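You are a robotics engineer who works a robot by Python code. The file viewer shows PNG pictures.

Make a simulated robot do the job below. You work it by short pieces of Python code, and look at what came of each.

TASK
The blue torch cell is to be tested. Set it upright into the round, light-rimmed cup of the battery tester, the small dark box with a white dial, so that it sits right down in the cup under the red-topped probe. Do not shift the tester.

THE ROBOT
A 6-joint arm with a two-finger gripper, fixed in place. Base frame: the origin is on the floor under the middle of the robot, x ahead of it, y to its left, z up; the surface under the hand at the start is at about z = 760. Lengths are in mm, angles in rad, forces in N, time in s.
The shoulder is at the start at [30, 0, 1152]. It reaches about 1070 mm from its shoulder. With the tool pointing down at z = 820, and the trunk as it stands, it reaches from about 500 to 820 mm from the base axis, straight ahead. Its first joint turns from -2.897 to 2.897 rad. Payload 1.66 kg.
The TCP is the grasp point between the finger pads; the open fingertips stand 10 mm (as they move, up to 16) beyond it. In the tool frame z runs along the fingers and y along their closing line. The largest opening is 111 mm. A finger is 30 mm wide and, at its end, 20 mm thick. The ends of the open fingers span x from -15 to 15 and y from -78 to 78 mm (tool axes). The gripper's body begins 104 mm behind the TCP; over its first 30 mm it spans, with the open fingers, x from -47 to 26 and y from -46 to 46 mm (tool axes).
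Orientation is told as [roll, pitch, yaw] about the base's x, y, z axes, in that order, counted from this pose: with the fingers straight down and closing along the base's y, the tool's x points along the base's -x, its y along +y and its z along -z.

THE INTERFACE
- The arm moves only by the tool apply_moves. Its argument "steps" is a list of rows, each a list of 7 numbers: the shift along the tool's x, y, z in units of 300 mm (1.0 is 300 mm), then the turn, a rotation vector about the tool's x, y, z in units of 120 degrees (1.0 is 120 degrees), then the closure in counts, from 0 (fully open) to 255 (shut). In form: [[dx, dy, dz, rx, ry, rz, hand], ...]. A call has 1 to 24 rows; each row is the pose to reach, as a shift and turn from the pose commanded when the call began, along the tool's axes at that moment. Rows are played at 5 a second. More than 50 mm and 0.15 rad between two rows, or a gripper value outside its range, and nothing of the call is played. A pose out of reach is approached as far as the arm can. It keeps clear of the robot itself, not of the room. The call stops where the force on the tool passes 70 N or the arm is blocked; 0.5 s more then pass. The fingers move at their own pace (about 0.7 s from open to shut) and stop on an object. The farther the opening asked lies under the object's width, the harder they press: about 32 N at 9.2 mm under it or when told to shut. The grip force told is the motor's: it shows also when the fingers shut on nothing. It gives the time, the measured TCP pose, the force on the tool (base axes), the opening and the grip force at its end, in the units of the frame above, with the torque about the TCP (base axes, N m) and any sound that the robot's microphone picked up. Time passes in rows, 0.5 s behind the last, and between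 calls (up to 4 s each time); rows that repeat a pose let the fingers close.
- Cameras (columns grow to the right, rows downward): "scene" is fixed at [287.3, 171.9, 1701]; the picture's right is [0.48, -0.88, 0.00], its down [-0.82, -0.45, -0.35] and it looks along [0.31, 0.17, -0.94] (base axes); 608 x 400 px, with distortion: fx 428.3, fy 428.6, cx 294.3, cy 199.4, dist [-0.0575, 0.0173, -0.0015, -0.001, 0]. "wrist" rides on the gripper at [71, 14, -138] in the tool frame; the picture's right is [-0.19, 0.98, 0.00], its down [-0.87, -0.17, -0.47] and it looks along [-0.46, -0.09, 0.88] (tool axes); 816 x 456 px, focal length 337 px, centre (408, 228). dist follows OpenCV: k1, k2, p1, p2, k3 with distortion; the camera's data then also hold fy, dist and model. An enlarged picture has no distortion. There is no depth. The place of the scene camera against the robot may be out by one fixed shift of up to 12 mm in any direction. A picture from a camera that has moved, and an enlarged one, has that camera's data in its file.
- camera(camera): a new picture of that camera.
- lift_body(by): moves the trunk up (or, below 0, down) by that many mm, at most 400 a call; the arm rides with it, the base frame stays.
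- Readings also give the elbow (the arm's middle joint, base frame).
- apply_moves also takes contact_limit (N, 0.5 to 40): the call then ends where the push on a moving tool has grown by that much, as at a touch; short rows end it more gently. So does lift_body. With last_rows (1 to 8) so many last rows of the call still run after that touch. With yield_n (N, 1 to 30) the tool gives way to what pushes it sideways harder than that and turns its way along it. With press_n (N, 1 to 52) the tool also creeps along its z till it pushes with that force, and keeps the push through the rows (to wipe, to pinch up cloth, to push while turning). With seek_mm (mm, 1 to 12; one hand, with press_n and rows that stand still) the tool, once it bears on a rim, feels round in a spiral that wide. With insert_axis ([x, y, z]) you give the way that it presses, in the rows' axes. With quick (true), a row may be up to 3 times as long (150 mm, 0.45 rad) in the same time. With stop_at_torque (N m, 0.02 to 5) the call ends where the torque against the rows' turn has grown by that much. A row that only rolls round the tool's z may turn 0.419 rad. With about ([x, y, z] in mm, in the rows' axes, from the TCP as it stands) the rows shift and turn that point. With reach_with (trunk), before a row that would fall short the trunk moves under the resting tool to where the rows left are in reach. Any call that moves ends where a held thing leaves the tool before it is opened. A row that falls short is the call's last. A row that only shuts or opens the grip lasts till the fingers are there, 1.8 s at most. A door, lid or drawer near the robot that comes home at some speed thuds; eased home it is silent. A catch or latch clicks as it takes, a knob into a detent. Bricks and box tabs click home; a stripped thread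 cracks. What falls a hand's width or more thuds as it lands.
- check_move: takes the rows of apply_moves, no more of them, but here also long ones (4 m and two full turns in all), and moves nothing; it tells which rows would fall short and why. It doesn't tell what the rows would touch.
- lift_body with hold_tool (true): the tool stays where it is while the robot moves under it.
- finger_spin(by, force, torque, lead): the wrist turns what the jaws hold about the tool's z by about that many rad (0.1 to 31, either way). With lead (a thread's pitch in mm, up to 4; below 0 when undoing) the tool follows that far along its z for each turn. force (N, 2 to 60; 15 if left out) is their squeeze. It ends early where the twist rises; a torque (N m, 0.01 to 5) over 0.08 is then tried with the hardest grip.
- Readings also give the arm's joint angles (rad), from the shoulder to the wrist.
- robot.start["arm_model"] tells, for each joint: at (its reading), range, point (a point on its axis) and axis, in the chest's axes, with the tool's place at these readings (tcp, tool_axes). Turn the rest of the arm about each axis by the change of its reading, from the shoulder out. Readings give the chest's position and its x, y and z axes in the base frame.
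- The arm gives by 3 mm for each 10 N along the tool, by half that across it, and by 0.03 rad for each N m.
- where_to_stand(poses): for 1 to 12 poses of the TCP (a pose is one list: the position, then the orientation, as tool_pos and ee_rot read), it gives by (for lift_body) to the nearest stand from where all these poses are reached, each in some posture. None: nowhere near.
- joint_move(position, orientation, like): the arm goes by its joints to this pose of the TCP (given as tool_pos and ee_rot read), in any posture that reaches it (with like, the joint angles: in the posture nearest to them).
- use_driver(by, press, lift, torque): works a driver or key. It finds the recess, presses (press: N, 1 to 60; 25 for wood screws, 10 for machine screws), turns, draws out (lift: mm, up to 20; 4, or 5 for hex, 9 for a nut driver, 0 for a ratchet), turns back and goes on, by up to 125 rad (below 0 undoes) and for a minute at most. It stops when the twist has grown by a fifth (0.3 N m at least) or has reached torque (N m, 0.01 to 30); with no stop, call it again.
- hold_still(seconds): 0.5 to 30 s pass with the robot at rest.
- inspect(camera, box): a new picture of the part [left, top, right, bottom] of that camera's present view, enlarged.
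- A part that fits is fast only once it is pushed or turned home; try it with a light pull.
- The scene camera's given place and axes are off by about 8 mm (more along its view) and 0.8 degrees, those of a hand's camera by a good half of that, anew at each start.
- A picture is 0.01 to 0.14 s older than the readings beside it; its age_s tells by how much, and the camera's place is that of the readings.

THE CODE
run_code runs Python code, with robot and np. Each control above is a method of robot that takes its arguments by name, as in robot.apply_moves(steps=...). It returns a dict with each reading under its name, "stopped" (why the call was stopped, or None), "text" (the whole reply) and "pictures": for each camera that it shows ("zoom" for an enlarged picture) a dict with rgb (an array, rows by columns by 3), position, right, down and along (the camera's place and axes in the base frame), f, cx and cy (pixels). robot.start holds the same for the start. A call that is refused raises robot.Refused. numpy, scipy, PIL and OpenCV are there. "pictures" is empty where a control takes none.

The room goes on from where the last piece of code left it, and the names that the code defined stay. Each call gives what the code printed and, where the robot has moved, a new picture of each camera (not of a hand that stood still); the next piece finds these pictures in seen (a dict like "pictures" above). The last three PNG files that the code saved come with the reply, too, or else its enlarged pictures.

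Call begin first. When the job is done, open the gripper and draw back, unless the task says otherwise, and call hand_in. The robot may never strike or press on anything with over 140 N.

Request:
begin()

```text
The code runs in /workdir/runs/start0.
time_s: 0.0
tool_pos: [452.1, 25.9, 1081.2]
ee_rot: [0.0, 0.0, 0.005]
ft_force: [0.2, 0.1, 0.0]
moment: [0.02, 0.02, -0.01]
width: 111.0
grasp_force: 0.1
joint angles: [-0.063, 0.099, 0.0, 2.171, 0.0, 1.571, 0.061]
elbow: [65.7, 2.2, 1526.4]
trunk travel left (down, up): [-150.0, 440.0]
chest position: [-0.2, 0.4, 1152.4]
chest axes: [[1.0, 0.0004, 0.0], [-0.0004, 1.0, 0.0], [0.0, 0.0, 1.0]]
at 0 s; pictures: scene, wrist
```

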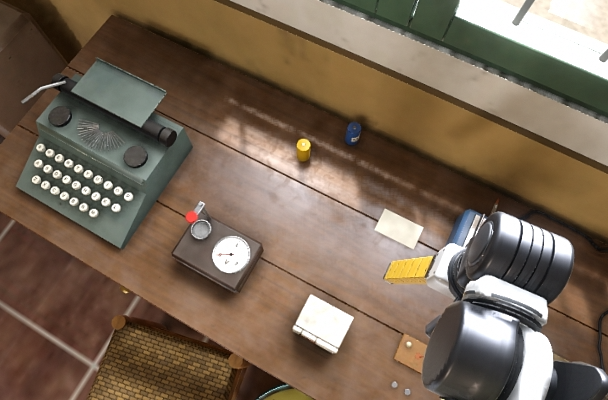

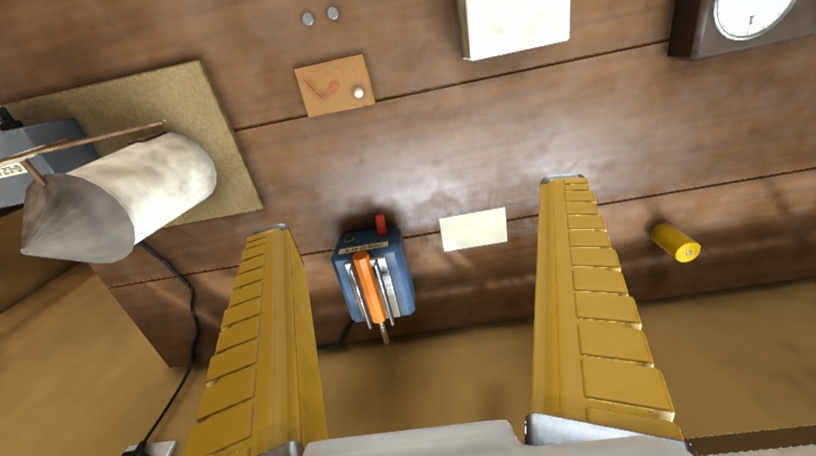

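```python
import numpy as np
from PIL import Image
print(robot.start.keys())
for k,v in robot.start['pictures'].items():
    print(k,{a:b for a,b in v.items() if a!='rgb'})
print(robot.start['arm_model'])
r=robot.inspect(camera='scene',box=[160,190,280,300]); z1=r['pictures']['zoom']; Image.fromarray(z1['rgb']).save('a.png'); print(r['text'])
r=robot.inspect(camera='scene',box=[280,105,380,175]); z2=r['pictures']['zoom']; Image.fromarray(z2['rgb']).save('b.png'); print(r['text'])
print({a:b for a,b in z1.items() if a!='rgb'},z1['rgb'].shape)
print({a:b for a,b in z2.items() if a!='rgb'},z2['rgb'].shape)
```

```text
dict_keys(['stopped', 'text', 'time_s', 'tool_pos', 'ee_rot', 'ft_force', 'moment', 'width', 'grasp_force', 'joint angles', 'elbow', 'trunk travel left (down, up)', 'chest position', 'chest axes', 'pictures', 'arm_model'])
scene {'position': array([ 287.3,  171.9, 1701. ]), 'right': array([ 0.4835, -0.8753,  0.    ]), 'down': array([-0.8195, -0.4527, -0.3514]), 'along': array([ 0.3076,  0.1699, -0.9362]), 'f': 428.3, 'cx': 294.3, 'cy': 199.4, 'fy': 428.6, 'dist': array([-0.0575,  0.0173, -0.0015, -0.001 ,  0.    ]), 'model': 'radial', 'age_s': 0.029}
wrist {'position': array([ 379.5,   40.4, 1219.5]), 'right': array([1.887e-01, 9.821e-01, 4.000e-04]), 'down': array([ 0.8655, -0.1665,  0.4725]), 'along': array([ 0.464 , -0.0888, -0.8814]), 'f': 336.9, 'cx': 408.0, 'cy': 228.0, 'age_s': 0.038}
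{'at': [-0.06248, 0.09913, 0.0, 2.17067, 0.00017, 1.57045, 0.06178], 'range': [[-2.86234, 2.86234], [-0.90757, 1.46608], [0.0, 0.0], [0.48869, 2.9147], [-2.86234, 2.86234], [-2.00713, 2.00713], [-3.00197, 3.00197]], 'point': [[30.0, 0.0, -167.5], [30.0, 0.0, 0.0], [41.1, 0.7, 111.8], [67.0, 2.3, 372.6], [351.7, 20.1, 177.5], [451.5, 26.3, 177.5], [451.6, 26.4, 112.5]], 'axis': [[0.0, 0.0, -1.0], [0.0, 0.0, 0.0], [0.0, 0.0, 0.0], [0.0, 0.0, 0.0], [0.9981, 0.0624, 0.0], [-0.0624, 0.9981, 0.0002], [0.0003, 0.0002, -1.0]], 'slides': [False, False, False, False, False, False, False], 'tcp': [451.6, 26.4, -72.4], 'tool_axes': [[-1.0, -0.0006, -0.0003], [-0.0005, 1.0, 0.0002], [0.0003, 0.0002, -1.0]]}
3.58 times; it has an f, cx and cy of its own
5.64 times; it has an f, cx and cy of its own
{'position': array([ 287.3,  171.9, 1701. ]), 'right': array([ 0.4835, -0.8753,  0.    ]), 'down': array([-0.8195, -0.4527, -0.3514]), 'along': array([ 0.3076,  0.1699, -0.9362]), 'f': 1533.0, 'cx': 571.8, 'cy': 33.4, 'age_s': 0.029} (397, 608, 3)
{'position': array([ 287.3,  171.9, 1701. ]), 'right': array([ 0.4835, -0.8753,  0.    ]), 'down': array([-0.8195, -0.4527, -0.3514]), 'along': array([ 0.3076,  0.1699, -0.9362]), 'f': 2415.7, 'cx': 101.3, 'cy': 534.2, 'age_s': 0.029} (397, 608, 3)
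at 0 s; pictures: a.png, b.png
```

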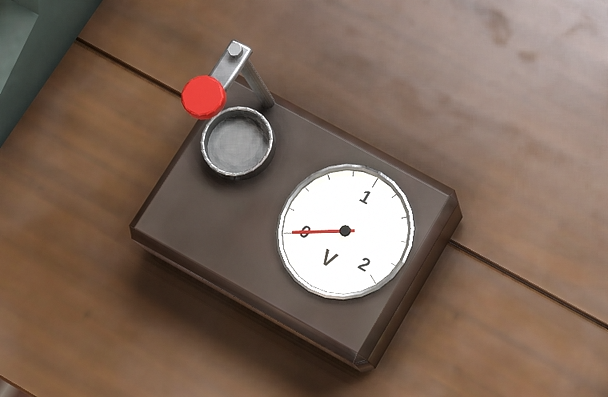

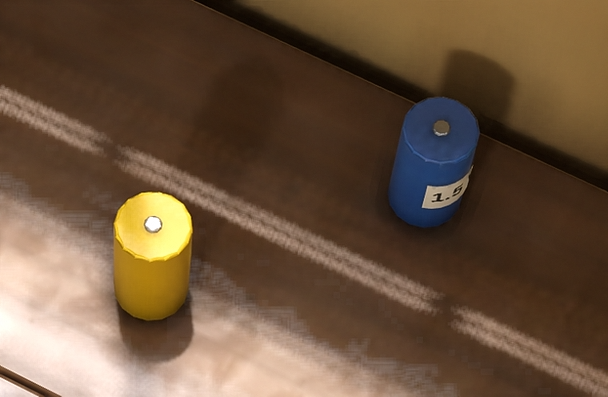

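```python
import cv2
from scipy.spatial.transform import Rotation as Rot
np.set_printoptions(precision=3,suppress=True)
def ray(c,u,v):
    if 'dist' in c and c.get('dist') is not None:
        K=np.array([[c['f'],0,c['cx']],[0,c.get('fy',c['f']),c['cy']],[0,0,1]])
        x,y=cv2.undistortPoints(np.array([[[u,v]]],float),K,np.array(c['dist']))[0,0]
    else:
        x=(u-c['cx'])/c['f']; y=(v-c['cy'])/c['f']
    d=c['right']*x+c['down']*y+c['along']
    return np.array(c['position']),d/np.linalg.norm(d)
def atz(c,u,v,z):
    p,d=ray(c,u,v); return p+d*(z-p[2])/d[2]
def proj(c,P):
    q=np.asarray(P,float)-c['position']
    x=q@c['right'];y=q@c['down'];z=q@c['along']
    if 'dist' in c:
        K=np.array([[c['f'],0,c['cx']],[0,c.get('fy',c['f']),c['cy']],[0,0,1]])
        return cv2.projectPoints(np.stack([x,y,z],-1).reshape(-1,3),np.zeros(3),np.zeros(3),K,np.array(c['dist']))[0].reshape(np.shape(x)+(2,))
    return np.stack([c['cx']+c['f']*x/z,c['cy']+c['f']*y/z],-1)
def tri(rays):
    A=np.zeros((3,3));b=np.zeros(3)
    for p,d in rays:
        M=np.eye(3)-np.outer(d,d);A+=M;b+=M@p
    X=np.linalg.solve(A,b)
    return X,[float(np.linalg.norm(np.cross(X-p,d))) for p,d in rays]
s0=robot.start['pictures']['scene'];w0=robot.start['pictures']['wrist']
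print('yellow top',tri([ray(z2,153,224),ray(w0,689,253)]))
print('dial',tri([ray(z1,345,231),ray(w0,751,12)]))
for z in (760,): 
    print('blue base',atz(z2,424,196,z),'yellow base',atz(z2,153,285,z))
for z in (815,821,830):
    print('blue top',atz(z2,441,128,z),'yellow top',atz(z2,153,224,z))
for z in (790,800,810):
    print('cup',atz(z1,237,141,z),'dial',atz(z1,345,231,z))
    print([atz(z1,*p,z) for p in [(131,230),(458,192),(368,360),(235,85)]])
for z in (860,880,900):
    print('red',atz(z1,204,96,z),'post',atz(z1,236,48,z))
for p in [(112,14),(355,118),(608,255),(0,207),(300,400),(193,145),(125,247),(300,65),(608,185),(240,0),(608,150),(250,360),(120,322)]:
    print(p,atz(s0,*p,760))
Image.fromarray(s0['rgb']).resize((1520,1000),Image.LANCZOS).save('a.png')
```

```text
yellow top (array([704.621, 379.317, 819.865]), [1.1629950343482685, 1.1629950343483821])
dial (array([410.065, 391.084, 810.539]), [4.401439793000668, 4.401439793000773])
blue base [803.86  295.335 760.   ] yellow base [708.145 378.792 760.   ]
blue top [805.892 296.081 815.   ] yellow top [708.069 380.006 815.   ]
blue top [802.38 295.24 821.  ] yellow top [705.219 378.597 821.   ]
blue top [797.112 293.979 830.   ] yellow top [700.945 376.483 830.   ]
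cup [424.288 484.098 790.   ] dial [408.368 395.632 790.   ]
[array([346.232, 509.397, 790.   ]), array([462.394, 348.04 , 790.   ]), array([349.229, 342.932, 790.   ]), array([454.303, 505.314, 790.   ])]
cup [422.784 480.671 800.   ] dial [407.039 393.176 800.   ]
[array([345.585, 505.692, 800.   ]), array([460.472, 346.107, 800.   ]), array([348.549, 341.054, 800.   ]), array([452.47 , 501.654, 800.   ])]
cup [421.28  477.244 810.   ] dial [405.711 390.72  810.   ]
[array([344.938, 501.987, 810.   ]), array([458.55 , 344.173, 810.   ]), array([347.869, 339.177, 810.   ]), array([450.637, 497.994, 810.   ])]
red [427.209 491.665 860.   ] post [460.85  491.742 860.   ]
red [423.882 484.06  880.   ] post [456.722 484.136 880.   ]
red [420.555 476.456 900.   ] post [452.595 476.53  900.   ]
(112, 14) [ 839.338 1071.831  760.   ]
(355, 118) [863.586 314.385 760.   ]
(608, 255) [ 825.561 -356.574  760.   ]
(0, 207) [239.75  946.789 760.   ]
(300, 400) [223.43  123.228 760.   ]
(193, 145) [600.974 631.187 760.   ]
(125, 247) [309.296 623.271 760.   ]
(300, 65) [939.477 514.605 760.   ]
(608, 185) [ 999.96  -311.973  760.   ]
(240, 0) [1057.339  775.646  760.   ]
(608, 150) [1096.044 -288.107  760.   ]
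(250, 360) [240.673 250.944 760.   ]
(120, 322) [169.751 533.831 760.   ]
at 0 s; pictures: a.png
```

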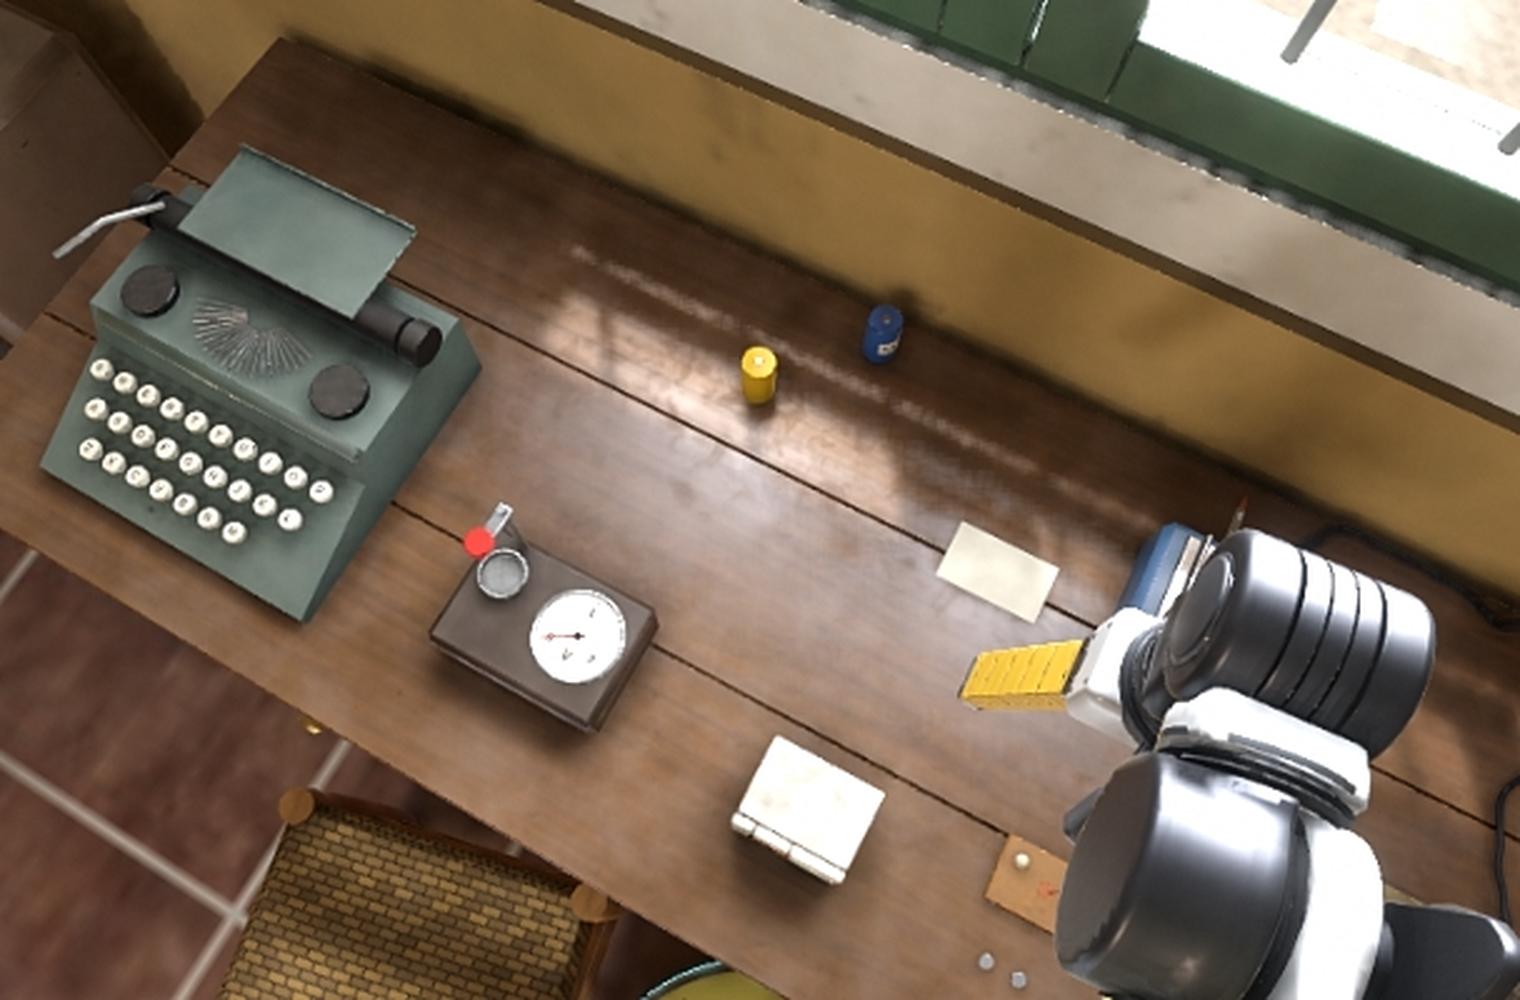

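```python
R0=np.diag([-1.,1,-1])
def Rof(rpy): return Rot.from_euler('xyz',rpy).as_matrix()@R0
def rpyof(R): return Rot.from_matrix(R@R0.T).as_euler('xyz')
def ori(tilt,yaw): return Rof([0,-np.radians(tilt),np.radians(yaw)])
state={'r':robot.start,'hand':0}
def cur():
    r=state['r']; return np.array(r['tool_pos'],float),Rof(r['ee_rot'])
def rows_to(P,R,hand,step=30,astep=0.1,frm=None,extra=0):
    p0,Ra=frm if frm is not None else cur()
    d=Ra.T@(np.array(P,float)-p0); rv=Rot.from_matrix(Ra.T@R).as_rotvec()
    n=int(max(1,np.ceil(np.linalg.norm(d)/step),np.ceil(np.linalg.norm(rv)/astep)))
    rows=[list(d*(i/n)/300)+list(rv*(i/n)/np.radians(120))+[hand] for i in range(1,n+1)]
    rows+= [rows[-1]]*extra
    return [[float(x) for x in r] for r in rows]
def show(r):
    print({k:r.get(k) for k in ('stopped','tool_pos','ee_rot','ft_force','moment','width','grasp_force','joint angles')})
    for l in r['text'].split('\n'):
        if not l.startswith(('time_s','tool_pos','ee_rot','ft_force','moment','width','grasp_force','joint angles','elbow','trunk travel','chest')): print('   >',l)
def go(P,R=None,hand=None,step=30,astep=0.1,extra=0,quiet=False,**kw):
    if R is None: R=cur()[1]
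    if hand is None: hand=state['hand']
    state['hand']=hand
    while True:
        rows=rows_to(P,R,hand,step,astep,extra=extra)
        last=len(rows)<=24
        r=robot.apply_moves(steps=rows[:24],**kw); state['r']=r
        if last or r['stopped']: break
    if not quiet or r['stopped']: show(r)
    return r
for P,t,y in [([803,295,795],45,20),([803,295,795],45,0),([803,295,795],55,10),([422,479,845],45,0),([422,479,845],45,20),([422,479,845],55,10),([350,479,900],45,0)]:
    print(P,t,y,robot.where_to_stand(poses=[P+list(rpyof(ori(t,y)))])['text'])
rows=rows_to([400,400,1020],ori(30,10),0)
print(len(rows),robot.check_move(steps=rows)['text'])
```

```text
[803, 295, 795] 45 20 by: -100.0
[803, 295, 795] 45 0 by: -100.0
[803, 295, 795] 55 10 by: -100.0
[422, 479, 845] 45 0 by: 0.0
[422, 479, 845] 45 20 by: -100.0
[422, 479, 845] 55 10 by: -100.0
[350, 479, 900] 45 0 by: 0.0
13 every row is in reach
at 0 s; pictures: scene, wrist
```

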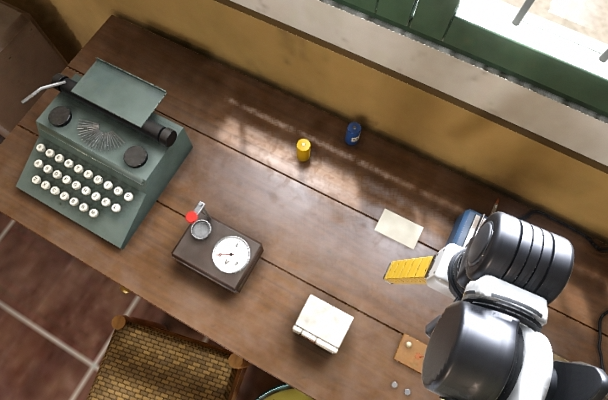

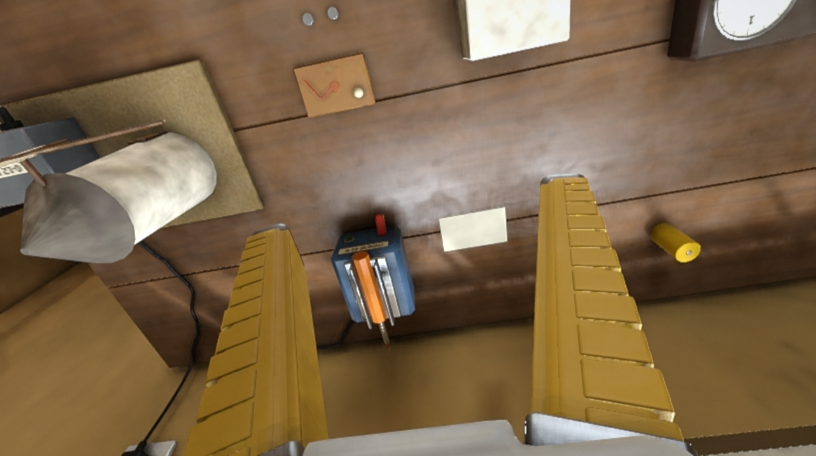

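```python
r=go([400,420,1020],ori(15,10),0)
print(r['text'])
```

```text
{'stopped': None, 'tool_pos': [401.9, 422.2, 1018.0], 'ee_rot': [-0.006, -0.263, 0.168], 'ft_force': [0.7, -0.3, 0.5], 'moment': [0.0, 0.03, 0.03], 'width': 111.0, 'grasp_force': 0.0, 'joint angles': [-0.93, 0.436, 0.0, 2.307, -0.187, 1.388, 0.78]}
   > joints allow a turn about the tool's z of: [2.094, -3.665]
time_s: 3.3
tool_pos: [401.9, 422.2, 1018.0]
ee_rot: [-0.006, -0.263, 0.168]
ft_force: [0.7, -0.3, 0.5]
moment: [0.0, 0.03, 0.03]
width: 111.0
grasp_force: 0.0
joint angles: [-0.93, 0.436, 0.0, 2.307, -0.187, 1.388, 0.78]
elbow: [124.4, 125.9, 1491.6]
joints allow a turn about the tool's z of: [2.094, -3.665]
trunk travel left (down, up): [-150.0, 440.0]
chest position: [0.1, 0.1, 1152.4]
chest axes: [[1.0, 0.0, -0.0003], [0.0, 1.0, 0.0003], [0.0003, -0.0003, 1.0]]
at 3 s; pictures: scene, wrist
```

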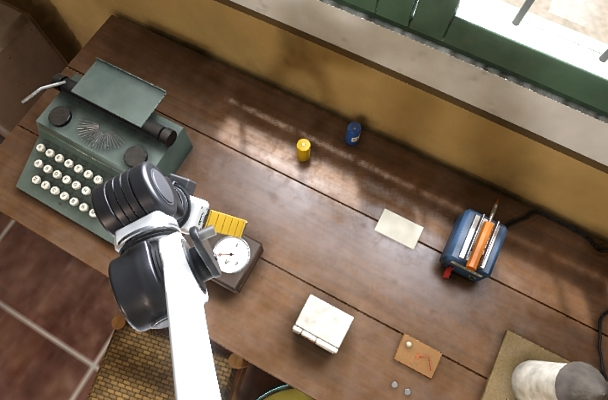

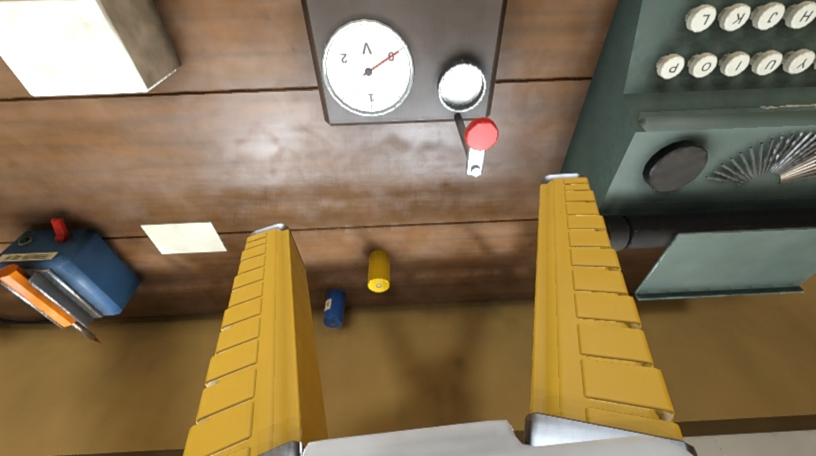

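```python
views={}
def zoom(name,box,cam='wrist',fn=None):
    r=robot.inspect(camera=cam,box=[int(b) for b in box]); z=r['pictures']['zoom']; views[name]=z
    Image.fromarray(z['rgb']).save(fn or name+'.png'); print(name,r['text'],z['rgb'].shape,{a:b for a,b in z.items() if a!='rgb'}); return z
views['w1']=seen['wrist']
zoom('t1',[340,45,590,185])
zoom('c1',[280,245,440,335])
w1=views['w1']
print('red',tri([ray(z1,204,96),ray(w1,482,135)]))
print('post',tri([ray(z1,236,48),ray(w1,475,172)]))
print('cup',tri([ray(z1,237,141),ray(w1,462,87)]))
print('dial',tri([ray(z1,345,231),ray(w1,368,72),ray(w0,751,12)]))
print('yellow',tri([ray(z2,153,224),ray(w0,689,253),ray(w1,378,286)]))
print('blue',tri([ray(z2,441,128),ray(w1,333,323)]))
```

```text
t1 3.26 times; it has an f, cx and cy of its own (456, 816, 3) {'position': array([ 295.5,  418.1, 1135.8]), 'right': array([0.018, 0.999, 0.044]), 'down': array([ 0.731, -0.043,  0.681]), 'along': array([ 0.682,  0.021, -0.731]), 'f': 1097.4, 'cx': 222.3, 'cy': 596.1, 'age_s': 0.025}
c1 5.07 times; it has an f, cx and cy of its own (456, 816, 3) {'position': array([ 295.5,  418.1, 1135.8]), 'right': array([0.018, 0.999, 0.044]), 'down': array([ 0.731, -0.043,  0.681]), 'along': array([ 0.682,  0.021, -0.731]), 'f': 1707.0, 'cx': 651.2, 'cy': -86.1, 'age_s': 0.025}
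red (array([422.454, 481.794, 894.544]), [3.153983121247232, 3.153983121247141])
post (array([453.364, 479.316, 900.018]), [2.6720342875953507, 2.672034287595353])
cup (array([425.107, 485.557, 788.621]), [1.0884612357761914, 1.0884612357762355])
dial (array([408.305, 393.73 , 804.3  ]), [2.3639633766632238, 4.997732140341898, 7.07605592507732])
yellow (array([704.397, 379.138, 821.137]), [0.9283273929052192, 1.6076618428720553, 1.0935963257053025])
blue (array([802.537, 295.342, 820.829]), [0.08861906967535021, 0.08861906967526653])
at 3 s; pictures: t1.png, c1.png
```

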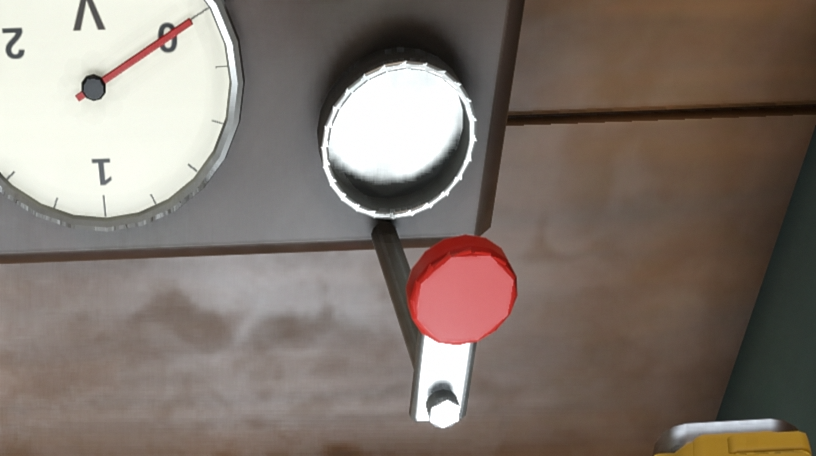

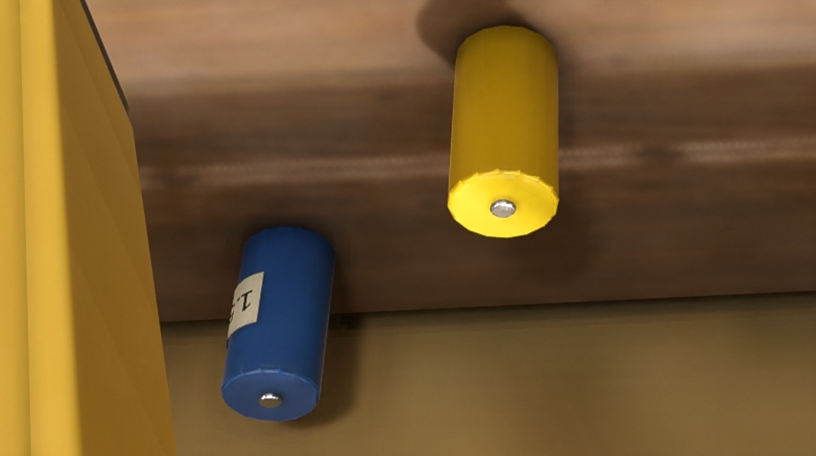

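```python
print(robot.check_move(steps=rows_to([370,470,930],ori(45,8),0))['text'])
r=go([370,470,930],ori(45,8),0,step=20,astep=0.06)
```

```text
every row is in reach
{'stopped': None, 'tool_pos': [369.7, 468.9, 932.0], 'ee_rot': [0.016, -0.786, 0.135], 'ft_force': [-0.5, -0.2, 0.2], 'moment': [0.04, 0.04, 0.03], 'width': 111.0, 'grasp_force': 0.1, 'joint angles': [-1.215, 0.73, 0.0, 2.782, -0.716, 1.216, 1.206]}
   > joints allow a turn about the tool's z of: [1.745, -4.189]
at 6 s; pictures: scene, wrist
```

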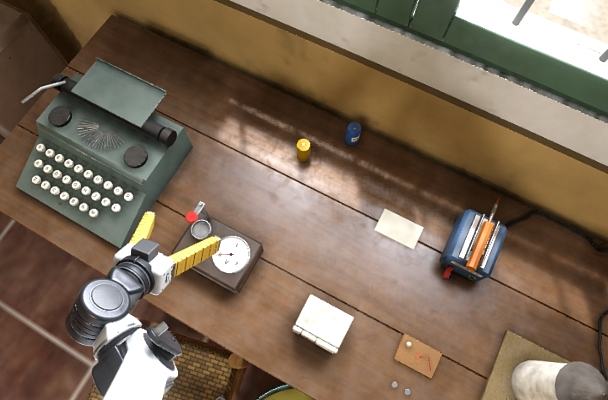

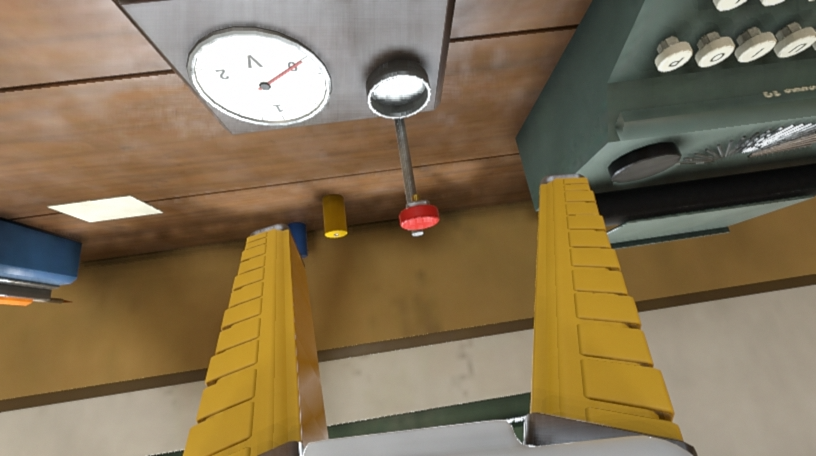

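```python
views['w2']=seen['wrist']
zoom('t2',[330,45,470,125])
zoom('p2',[345,170,485,250])
zoom('s2',[40,200,260,400],cam='scene')
```

```text
t2 5.70 times; it has an f, cx and cy of its own (456, 816, 3) {'position': array([220.6, 461.1, 980.2]), 'right': array([-0.011,  0.989,  0.145]), 'down': array([ 0.302, -0.135,  0.944]), 'along': array([ 0.953,  0.055, -0.297]), 'f': 1920.4, 'cx': 453.6, 'cy': 1043.1, 'age_s': 0.016}
p2 5.70 times; it has an f, cx and cy of its own (456, 816, 3) {'position': array([220.6, 461.1, 980.2]), 'right': array([-0.011,  0.989,  0.145]), 'down': array([ 0.302, -0.135,  0.944]), 'along': array([ 0.953,  0.055, -0.297]), 'f': 1920.4, 'cx': 368.1, 'cy': 330.6, 'age_s': 0.016}
s2 1.92 times; it has an f, cx and cy of its own (397, 608, 3) {'position': array([ 287.3,  171.9, 1701. ]), 'right': array([ 0.483, -0.875,  0.   ]), 'down': array([-0.82 , -0.453, -0.351]), 'along': array([ 0.308,  0.17 , -0.936]), 'f': 824.2, 'cx': 588.5, 'cy': -1.3, 'age_s': 0.041}
at 6 s; pictures: t2.png, p2.png, s2.png
```

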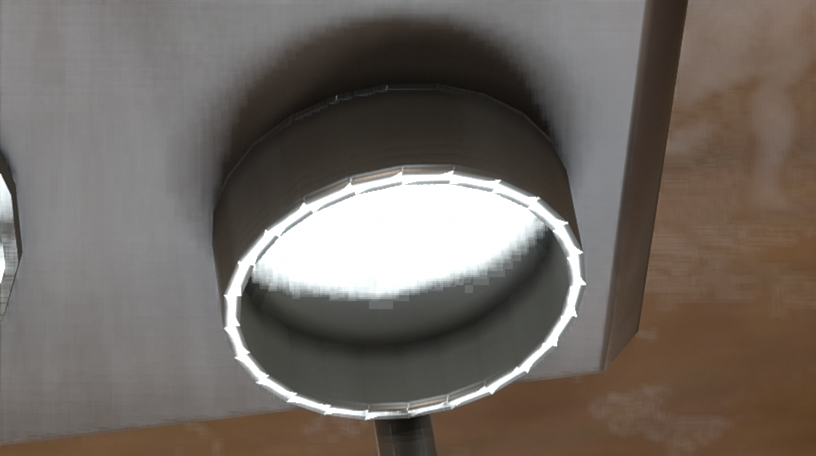

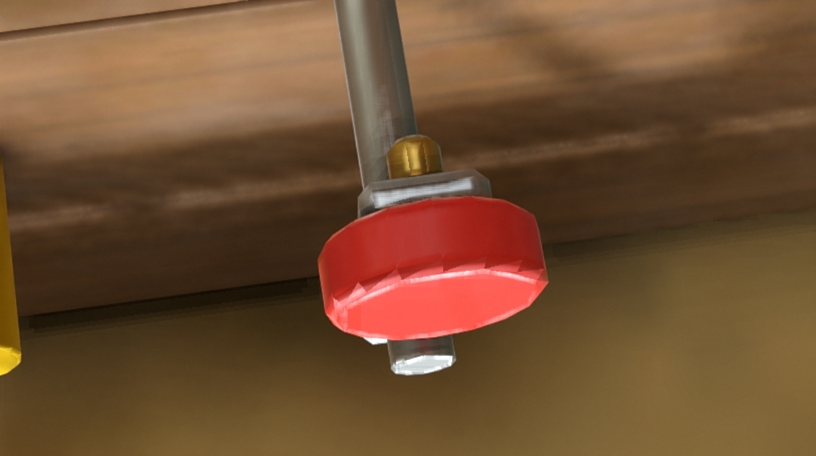

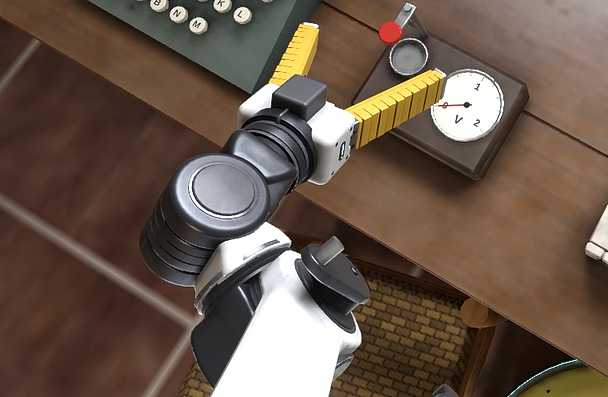

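```python
poses={}
poses['t2']=poses['p2']=poses['w2']=cur()
poses['t1']=poses['c1']=poses['w1']=(np.array([401.9, 422.2, 1018.0]),Rof([-0.006, -0.263, 0.168]))
def zoomat(name,P,half=70,cam='wrist',fn=None):
    c=robot.camera(camera=cam)['pictures'][cam]
    u,v=proj(c,P); H,W=c['rgb'].shape[:2]
    hh=half*H/W
    u=np.clip(u,half,W-half); v=np.clip(v,hh,H-hh)
    r=robot.inspect(camera=cam,box=[int(u-half),int(v-hh),int(u+half),int(v+hh)]); z=r['pictures']['zoom']; views[name]=z; poses[name]=cur()
    Image.fromarray(z['rgb']).save(fn or name+'.png'); return z
print('red',tri([ray(views['t1'],465,297),ray(views['p2'],437,298)]))
print('post',tri([ray(views['t1'],444,414),ray(views['p2'],423,363)]))
print('cup',tri([ray(views['t1'],399,140),ray(views['t2'],405,295)]))
print('dial',tri([ray(views['t1'],94,88),ray(views['w2'],264.5,86.5)]))
print(robot.check_move(steps=rows_to([385,470,880],ori(45,8),0))['text'])
r=go([385,472,880],ori(45,8),0,step=10,astep=0.06,extra=2)
views['w3']=robot.camera(camera='wrist')['pictures']['wrist'];poses['w3']=cur()
zoomat('t3',[421,479,812],75);zoomat('p3',[421,479,885],70)
```

```text
red (array([412.581, 479.435, 917.639]), [0.39488372250516507, 0.3948837225050801])
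post (array([444.628, 479.368, 915.166]), [0.6021657600224721, 0.6021657600226566])
cup (array([412.518, 479.66 , 826.529]), [0.32660244697339225, 0.32660244697319746])
dial (array([398.38 , 394.954, 818.608]), [0.16810312715528347, 0.16810312715523212])
every row is in reach
{'stopped': None, 'tool_pos': [383.0, 472.8, 878.7], 'ee_rot': [-0.002, -0.781, 0.14], 'ft_force': [0.5, 0.0, 0.3], 'moment': [0.03, 0.0, -0.02], 'width': 111.0, 'grasp_force': 0.3, 'joint angles': [-1.19, 0.885, 0.0, 2.871, -0.71, 1.215, 1.185]}
   > mean force: [-0.1, -0.06, -0.6]
   > joints allow a turn about the tool's z of: [1.745, -4.189]
at 7 s; pictures: scene, wrist, t3.png, p3.png
```

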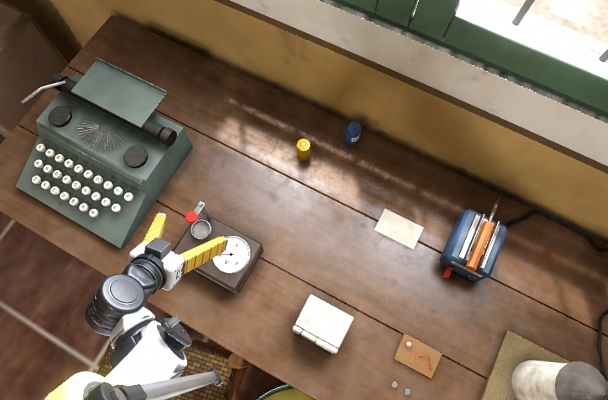

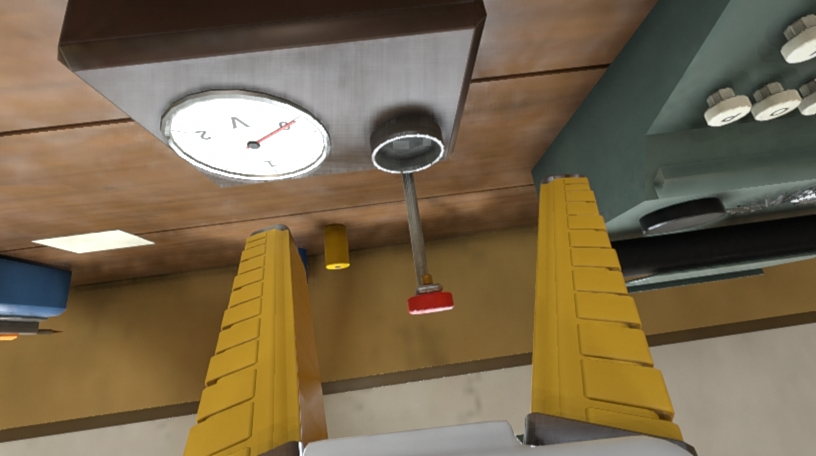

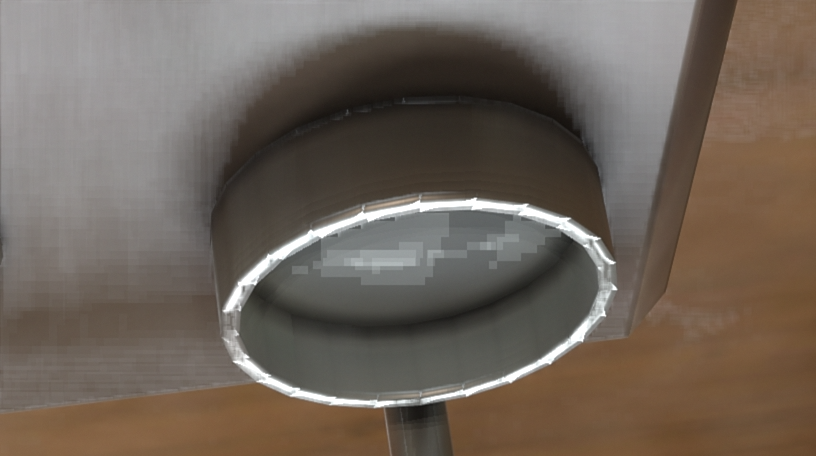

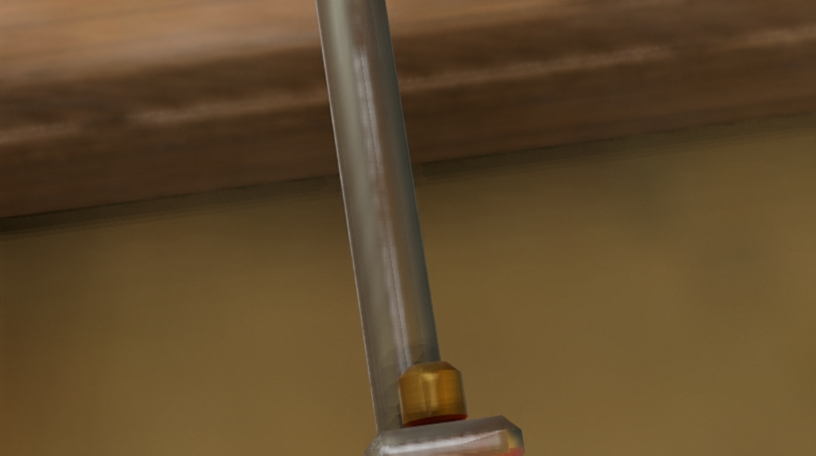

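```python
zoomat('p3b',[412,479,908],70)
V=views
print('cup',tri([ray(V['t1'],399,140),ray(V['t2'],405,295),ray(V['t3'],419,303)]))
print('dial',tri([ray(V['t1'],94,88),ray(V['w2'],264.5,86.5),ray(V['w3'],253.5,145)]))
print('pin',tri([ray(V['p2'],413,141),ray(V['p3'],431,366)]))
from scipy.optimize import least_squares
rim={'t1':[(324,150),(474,130),(388,215),(408,65),(340,195),(445,195),(345,97),(455,85)],
't2':[(231,320),(578,270),(400,178),(380,413),(305,208),(497,186),(290,396),(490,388),(553,342),(243,357)],
't3':[(230,320),(608,280),(420,205),(400,402),(316,234),(526,210),(296,392),(508,379),(580,343),(260,377)]}
def res(x):
    out=[]
    for k,ps in rim.items():
        for p in ps:
            q=atz(V[k],*p,x[2]); out.append(np.hypot(*(q[:2]-x[:2]))-x[3])
    return out
s=least_squares(res,[412,479,826,20]);print(s.x,np.round(s.fun,1))
cx,cy,cz,cr=s.x
def oncyl(c,u,v,ctr,r,far=False):
    p,d=ray(c,u,v); a=d[:2]@d[:2]; o=p[:2]-ctr; b=o@d[:2]; cc=o@o-r*r
    t=(-b+(1 if far else -1)*np.sqrt(b*b-a*cc))/a; return p+t*d
print('outer base',oncyl(V['t3'],420,98,s.x[:2],cr+1.2),oncyl(V['t2'],400,86,s.x[:2],cr+1.2))
print('inner floor',oncyl(V['t3'],400,329,s.x[:2],cr-1.2,True),oncyl(V['t2'],390,346,s.x[:2],cr-1.2,True))
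print('yellow',tri([ray(w0,689,253),ray(V['c1'],503,209),ray(V['w2'],337,234),ray(V['w3'],338,267)]))
```

```text
cup (array([412.323, 479.06 , 826.792]), [0.2139531970331036, 0.8926798717521712, 1.1009549757666015])
dial (array([397.996, 394.369, 818.692]), [0.8543161840621026, 0.5153579686378533, 1.3673494995551199])
pin (array([411.584, 479.081, 900.04 ]), [0.8592571813872902, 0.8592571813873294])
[413.233 479.079 827.484  20.948] [-0.1  0.1 -0.5 -0.1 -0.   0.3 -0.4 -0.2 -0.8  0.8 -0.1 -0.4 -0.3  0.3
 -0.6  0.3  0.9 -0.7  1.1 -1.2  0.2 -0.1  0.6 -0.5  0.7 -0.6 -0.   1.2]
outer base [391.088 479.492 815.859] [391.181 481.14  816.21 ]
inner floor [432.848 476.797 818.189] [432.98  478.939 817.906]
yellow (array([703.203, 380.24 , 823.371]), [2.9690008222235185, 0.7454696626498323, 2.3620928002020625, 2.0221166385099805])
at 7 s; pictures: p3b.png
```

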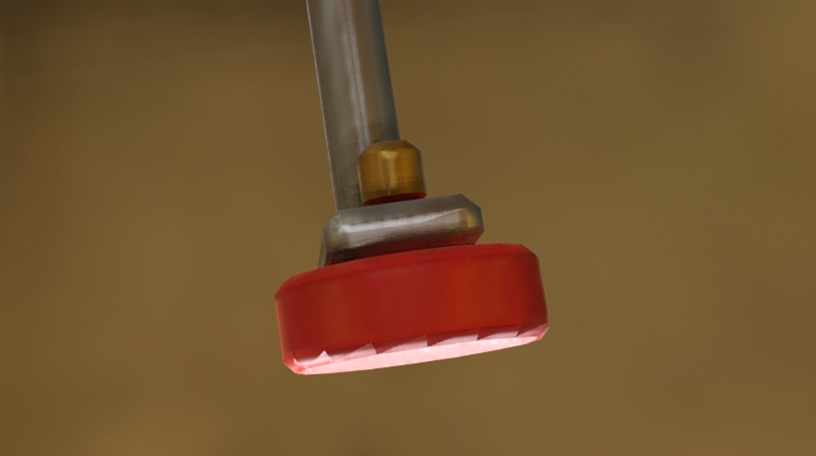

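```python
def plane(c,a,b):
    p,d1=ray(c,*a);_,d2=ray(c,*b);n=np.cross(d1,d2);return p,n/np.linalg.norm(n)
def hit(c,uv,pl):
    p,d=ray(c,*uv);return p+d*((pl[0]-p)@pl[1])/(d@pl[1])
pl=plane(s0,(232,0),(608,160))
print('sill top edge',hit(V['w2'],(420,345),pl),hit(V['w3'],(420,380),pl))
print('table back edge',atz(V['c1'],500,304,760))
r=go([375,465,990],ori(40,10),0,step=20)
r=go([520,300,1000],ori(35,10),0,step=30)
r=robot.lift_body(by=-100,hold_tool=True);state['r']=r;print(r['text'])
```

```text
sill top edge [ 854.549  486.823 1001.4  ] [ 853.528  475.293 1002.924]
table back edge [844.986 367.701 760.   ]
{'stopped': None, 'tool_pos': [374.8, 465.9, 990.9], 'ee_rot': [-0.005, -0.699, 0.177], 'ft_force': [-0.2, 0.7, -0.6], 'moment': [-0.02, -0.01, -0.04], 'width': 111.0, 'grasp_force': 0.0, 'joint angles': [-1.166, 0.538, 0.0, 2.576, -0.614, 1.216, 1.108]}
   > joints allow a turn about the tool's z of: [1.745, -4.014]
{'stopped': None, 'tool_pos': [520.9, 298.6, 999.9], 'ee_rot': [0.001, -0.614, 0.172], 'ft_force': [0.5, 0.7, 0.3], 'moment': [-0.02, 0.0, -0.01], 'width': 111.0, 'grasp_force': 0.2, 'joint angles': [-0.663, 0.426, 0.0, 2.562, -0.319, 1.037, 0.578]}
   > joints allow a turn about the tool's z of: [2.443, -3.491]
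time_s: 13.0
tool_pos: [520.5, 297.9, 1001.3]
ee_rot: [-0.001, -0.616, 0.171]
ft_force: [-0.2, 0.6, 0.4]
moment: [-0.01, 0.03, -0.03]
width: 111.0
grasp_force: 0.0
joint angles: [-0.667, 0.201, 0.0, 2.25, -0.325, 1.038, 0.583]
elbow: [88.2, 43.8, 1422.5]
trunk travel left (down, up): [-50.0, 540.0]
chest position: [-0.1, -1.1, 1055.0]
chest axes: [[1.0, 0.0, 0.0], [0.0, 1.0, 0.0], [0.0, 0.0, 1.0]]
at 13 s; pictures: scene, wrist
```

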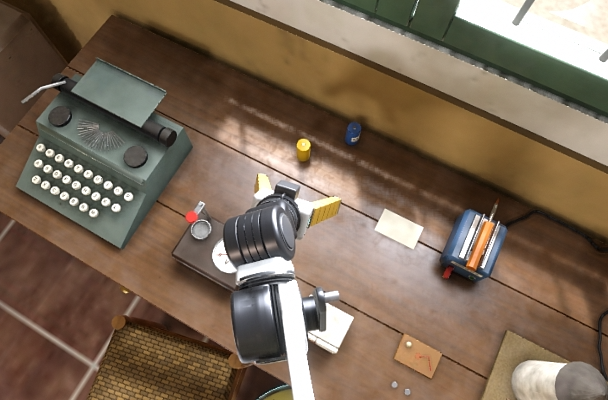

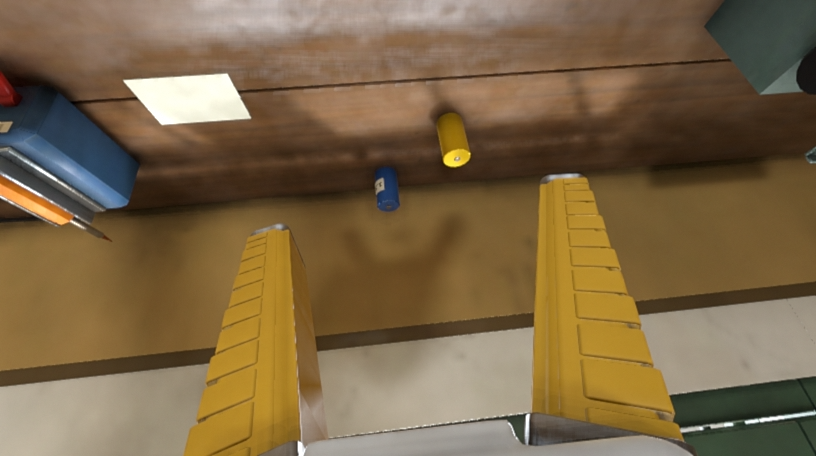

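```python
zoomat('b4',[800,295,795],70)
views['w4']=seen['wrist'];poses['w4']=cur()
print(robot.check_move(steps=rows_to([730,280,900],ori(45,12),80))['text'])
r=go([730,280,900],ori(45,12),80,step=25,extra=2)
zoomat('b5',[800,295,795],90)
```

```text
every row is in reach
{'stopped': None, 'tool_pos': [729.4, 281.2, 897.4], 'ee_rot': [0.004, -0.777, 0.21], 'ft_force': [-0.3, -0.2, -0.2], 'moment': [0.0, -0.01, 0.0], 'width': 76.3, 'grasp_force': 0.7, 'joint angles': [-0.433, 0.733, 0.0, 2.41, -0.211, 0.815, 0.305]}
   > mean force: [0.52, 0.11, -0.61]
   > joints allow a turn about the tool's z of: [2.618, -3.316]
at 16 s; pictures: scene, wrist, b4.png, b5.png
```

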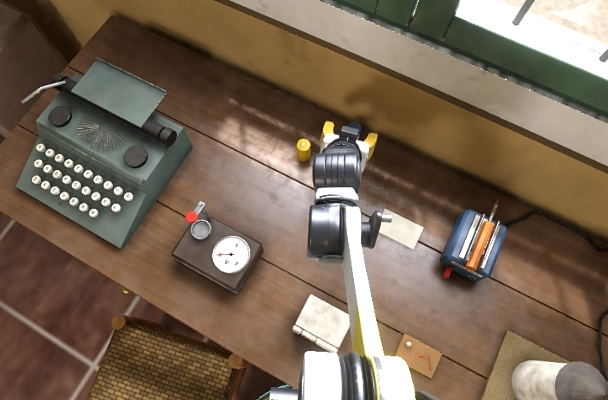

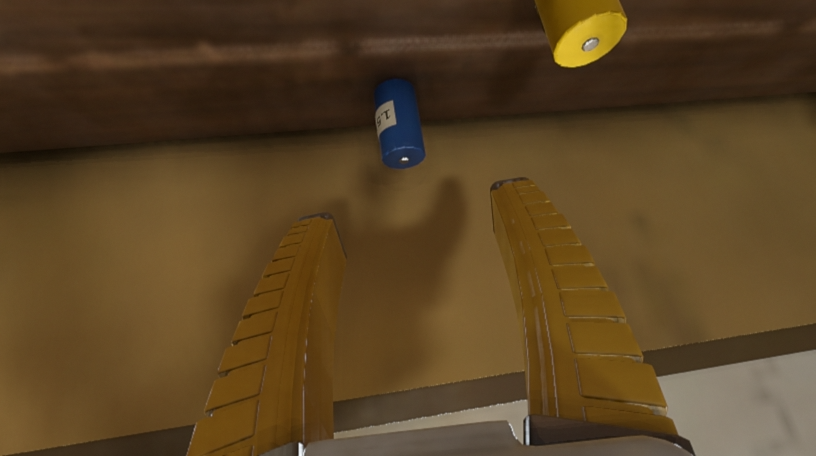

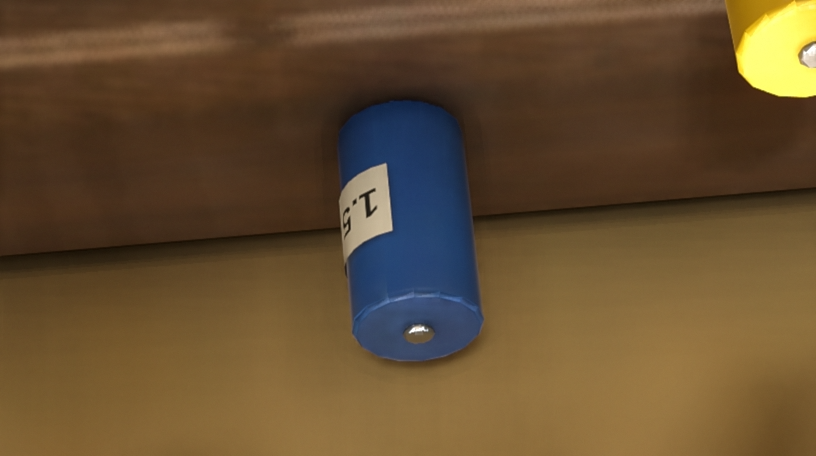

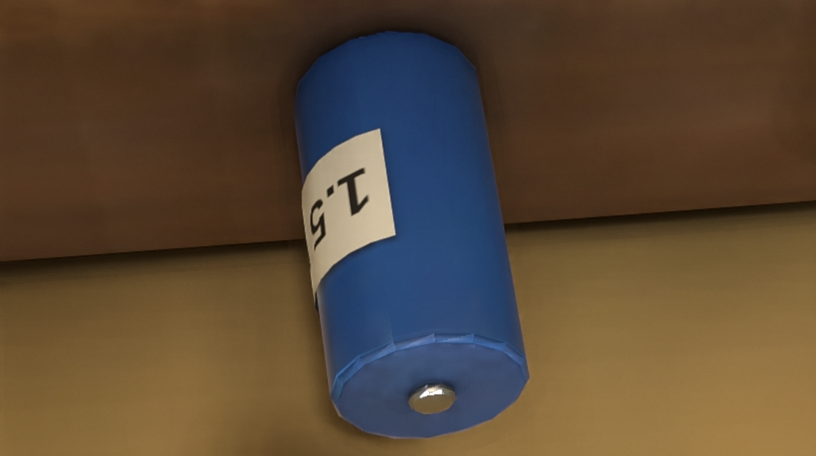

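```python
views['w5']=seen['wrist'];poses['w5']=cur()
print('blue',tri([ray(V['c1'],270,400),ray(V['b4'],419,334),ray(V['b5'],432,399)]))
print('yellow',tri([ray(w0,689,253),ray(V['c1'],503,209),ray(V['w2'],337,234),ray(V['w3'],338,267),ray(V['w4'],457,158),ray(V['w5'],590,45)]))
r=go([755,286,845],ori(45,12),80,step=12,extra=2)
zoomat('b6',[800,295,793],120)
```

```text
blue (array([803.418, 294.707, 823.715]), [1.4325693492190734, 0.7989260682283355, 1.582698667710275])
yellow (array([703.348, 380.266, 823.716]), [3.2891552575509477, 0.6393785845788056, 2.287130555228642, 1.7645407797616786, 1.0846781240321728, 2.3209149201873136])
{'stopped': None, 'tool_pos': [755.6, 285.4, 846.3], 'ee_rot': [-0.006, -0.793, 0.215], 'ft_force': [-0.2, -0.4, -0.3], 'moment': [0.01, -0.01, 0.01], 'width': 76.3, 'grasp_force': 1.1, 'joint angles': [-0.424, 0.887, 0.0, 2.468, -0.213, 0.803, 0.297]}
   > mean force: [0.18, -0.07, -0.48]
   > joints allow a turn about the tool's z of: [2.618, -3.316]
at 17 s; pictures: scene, wrist, b6.png
```

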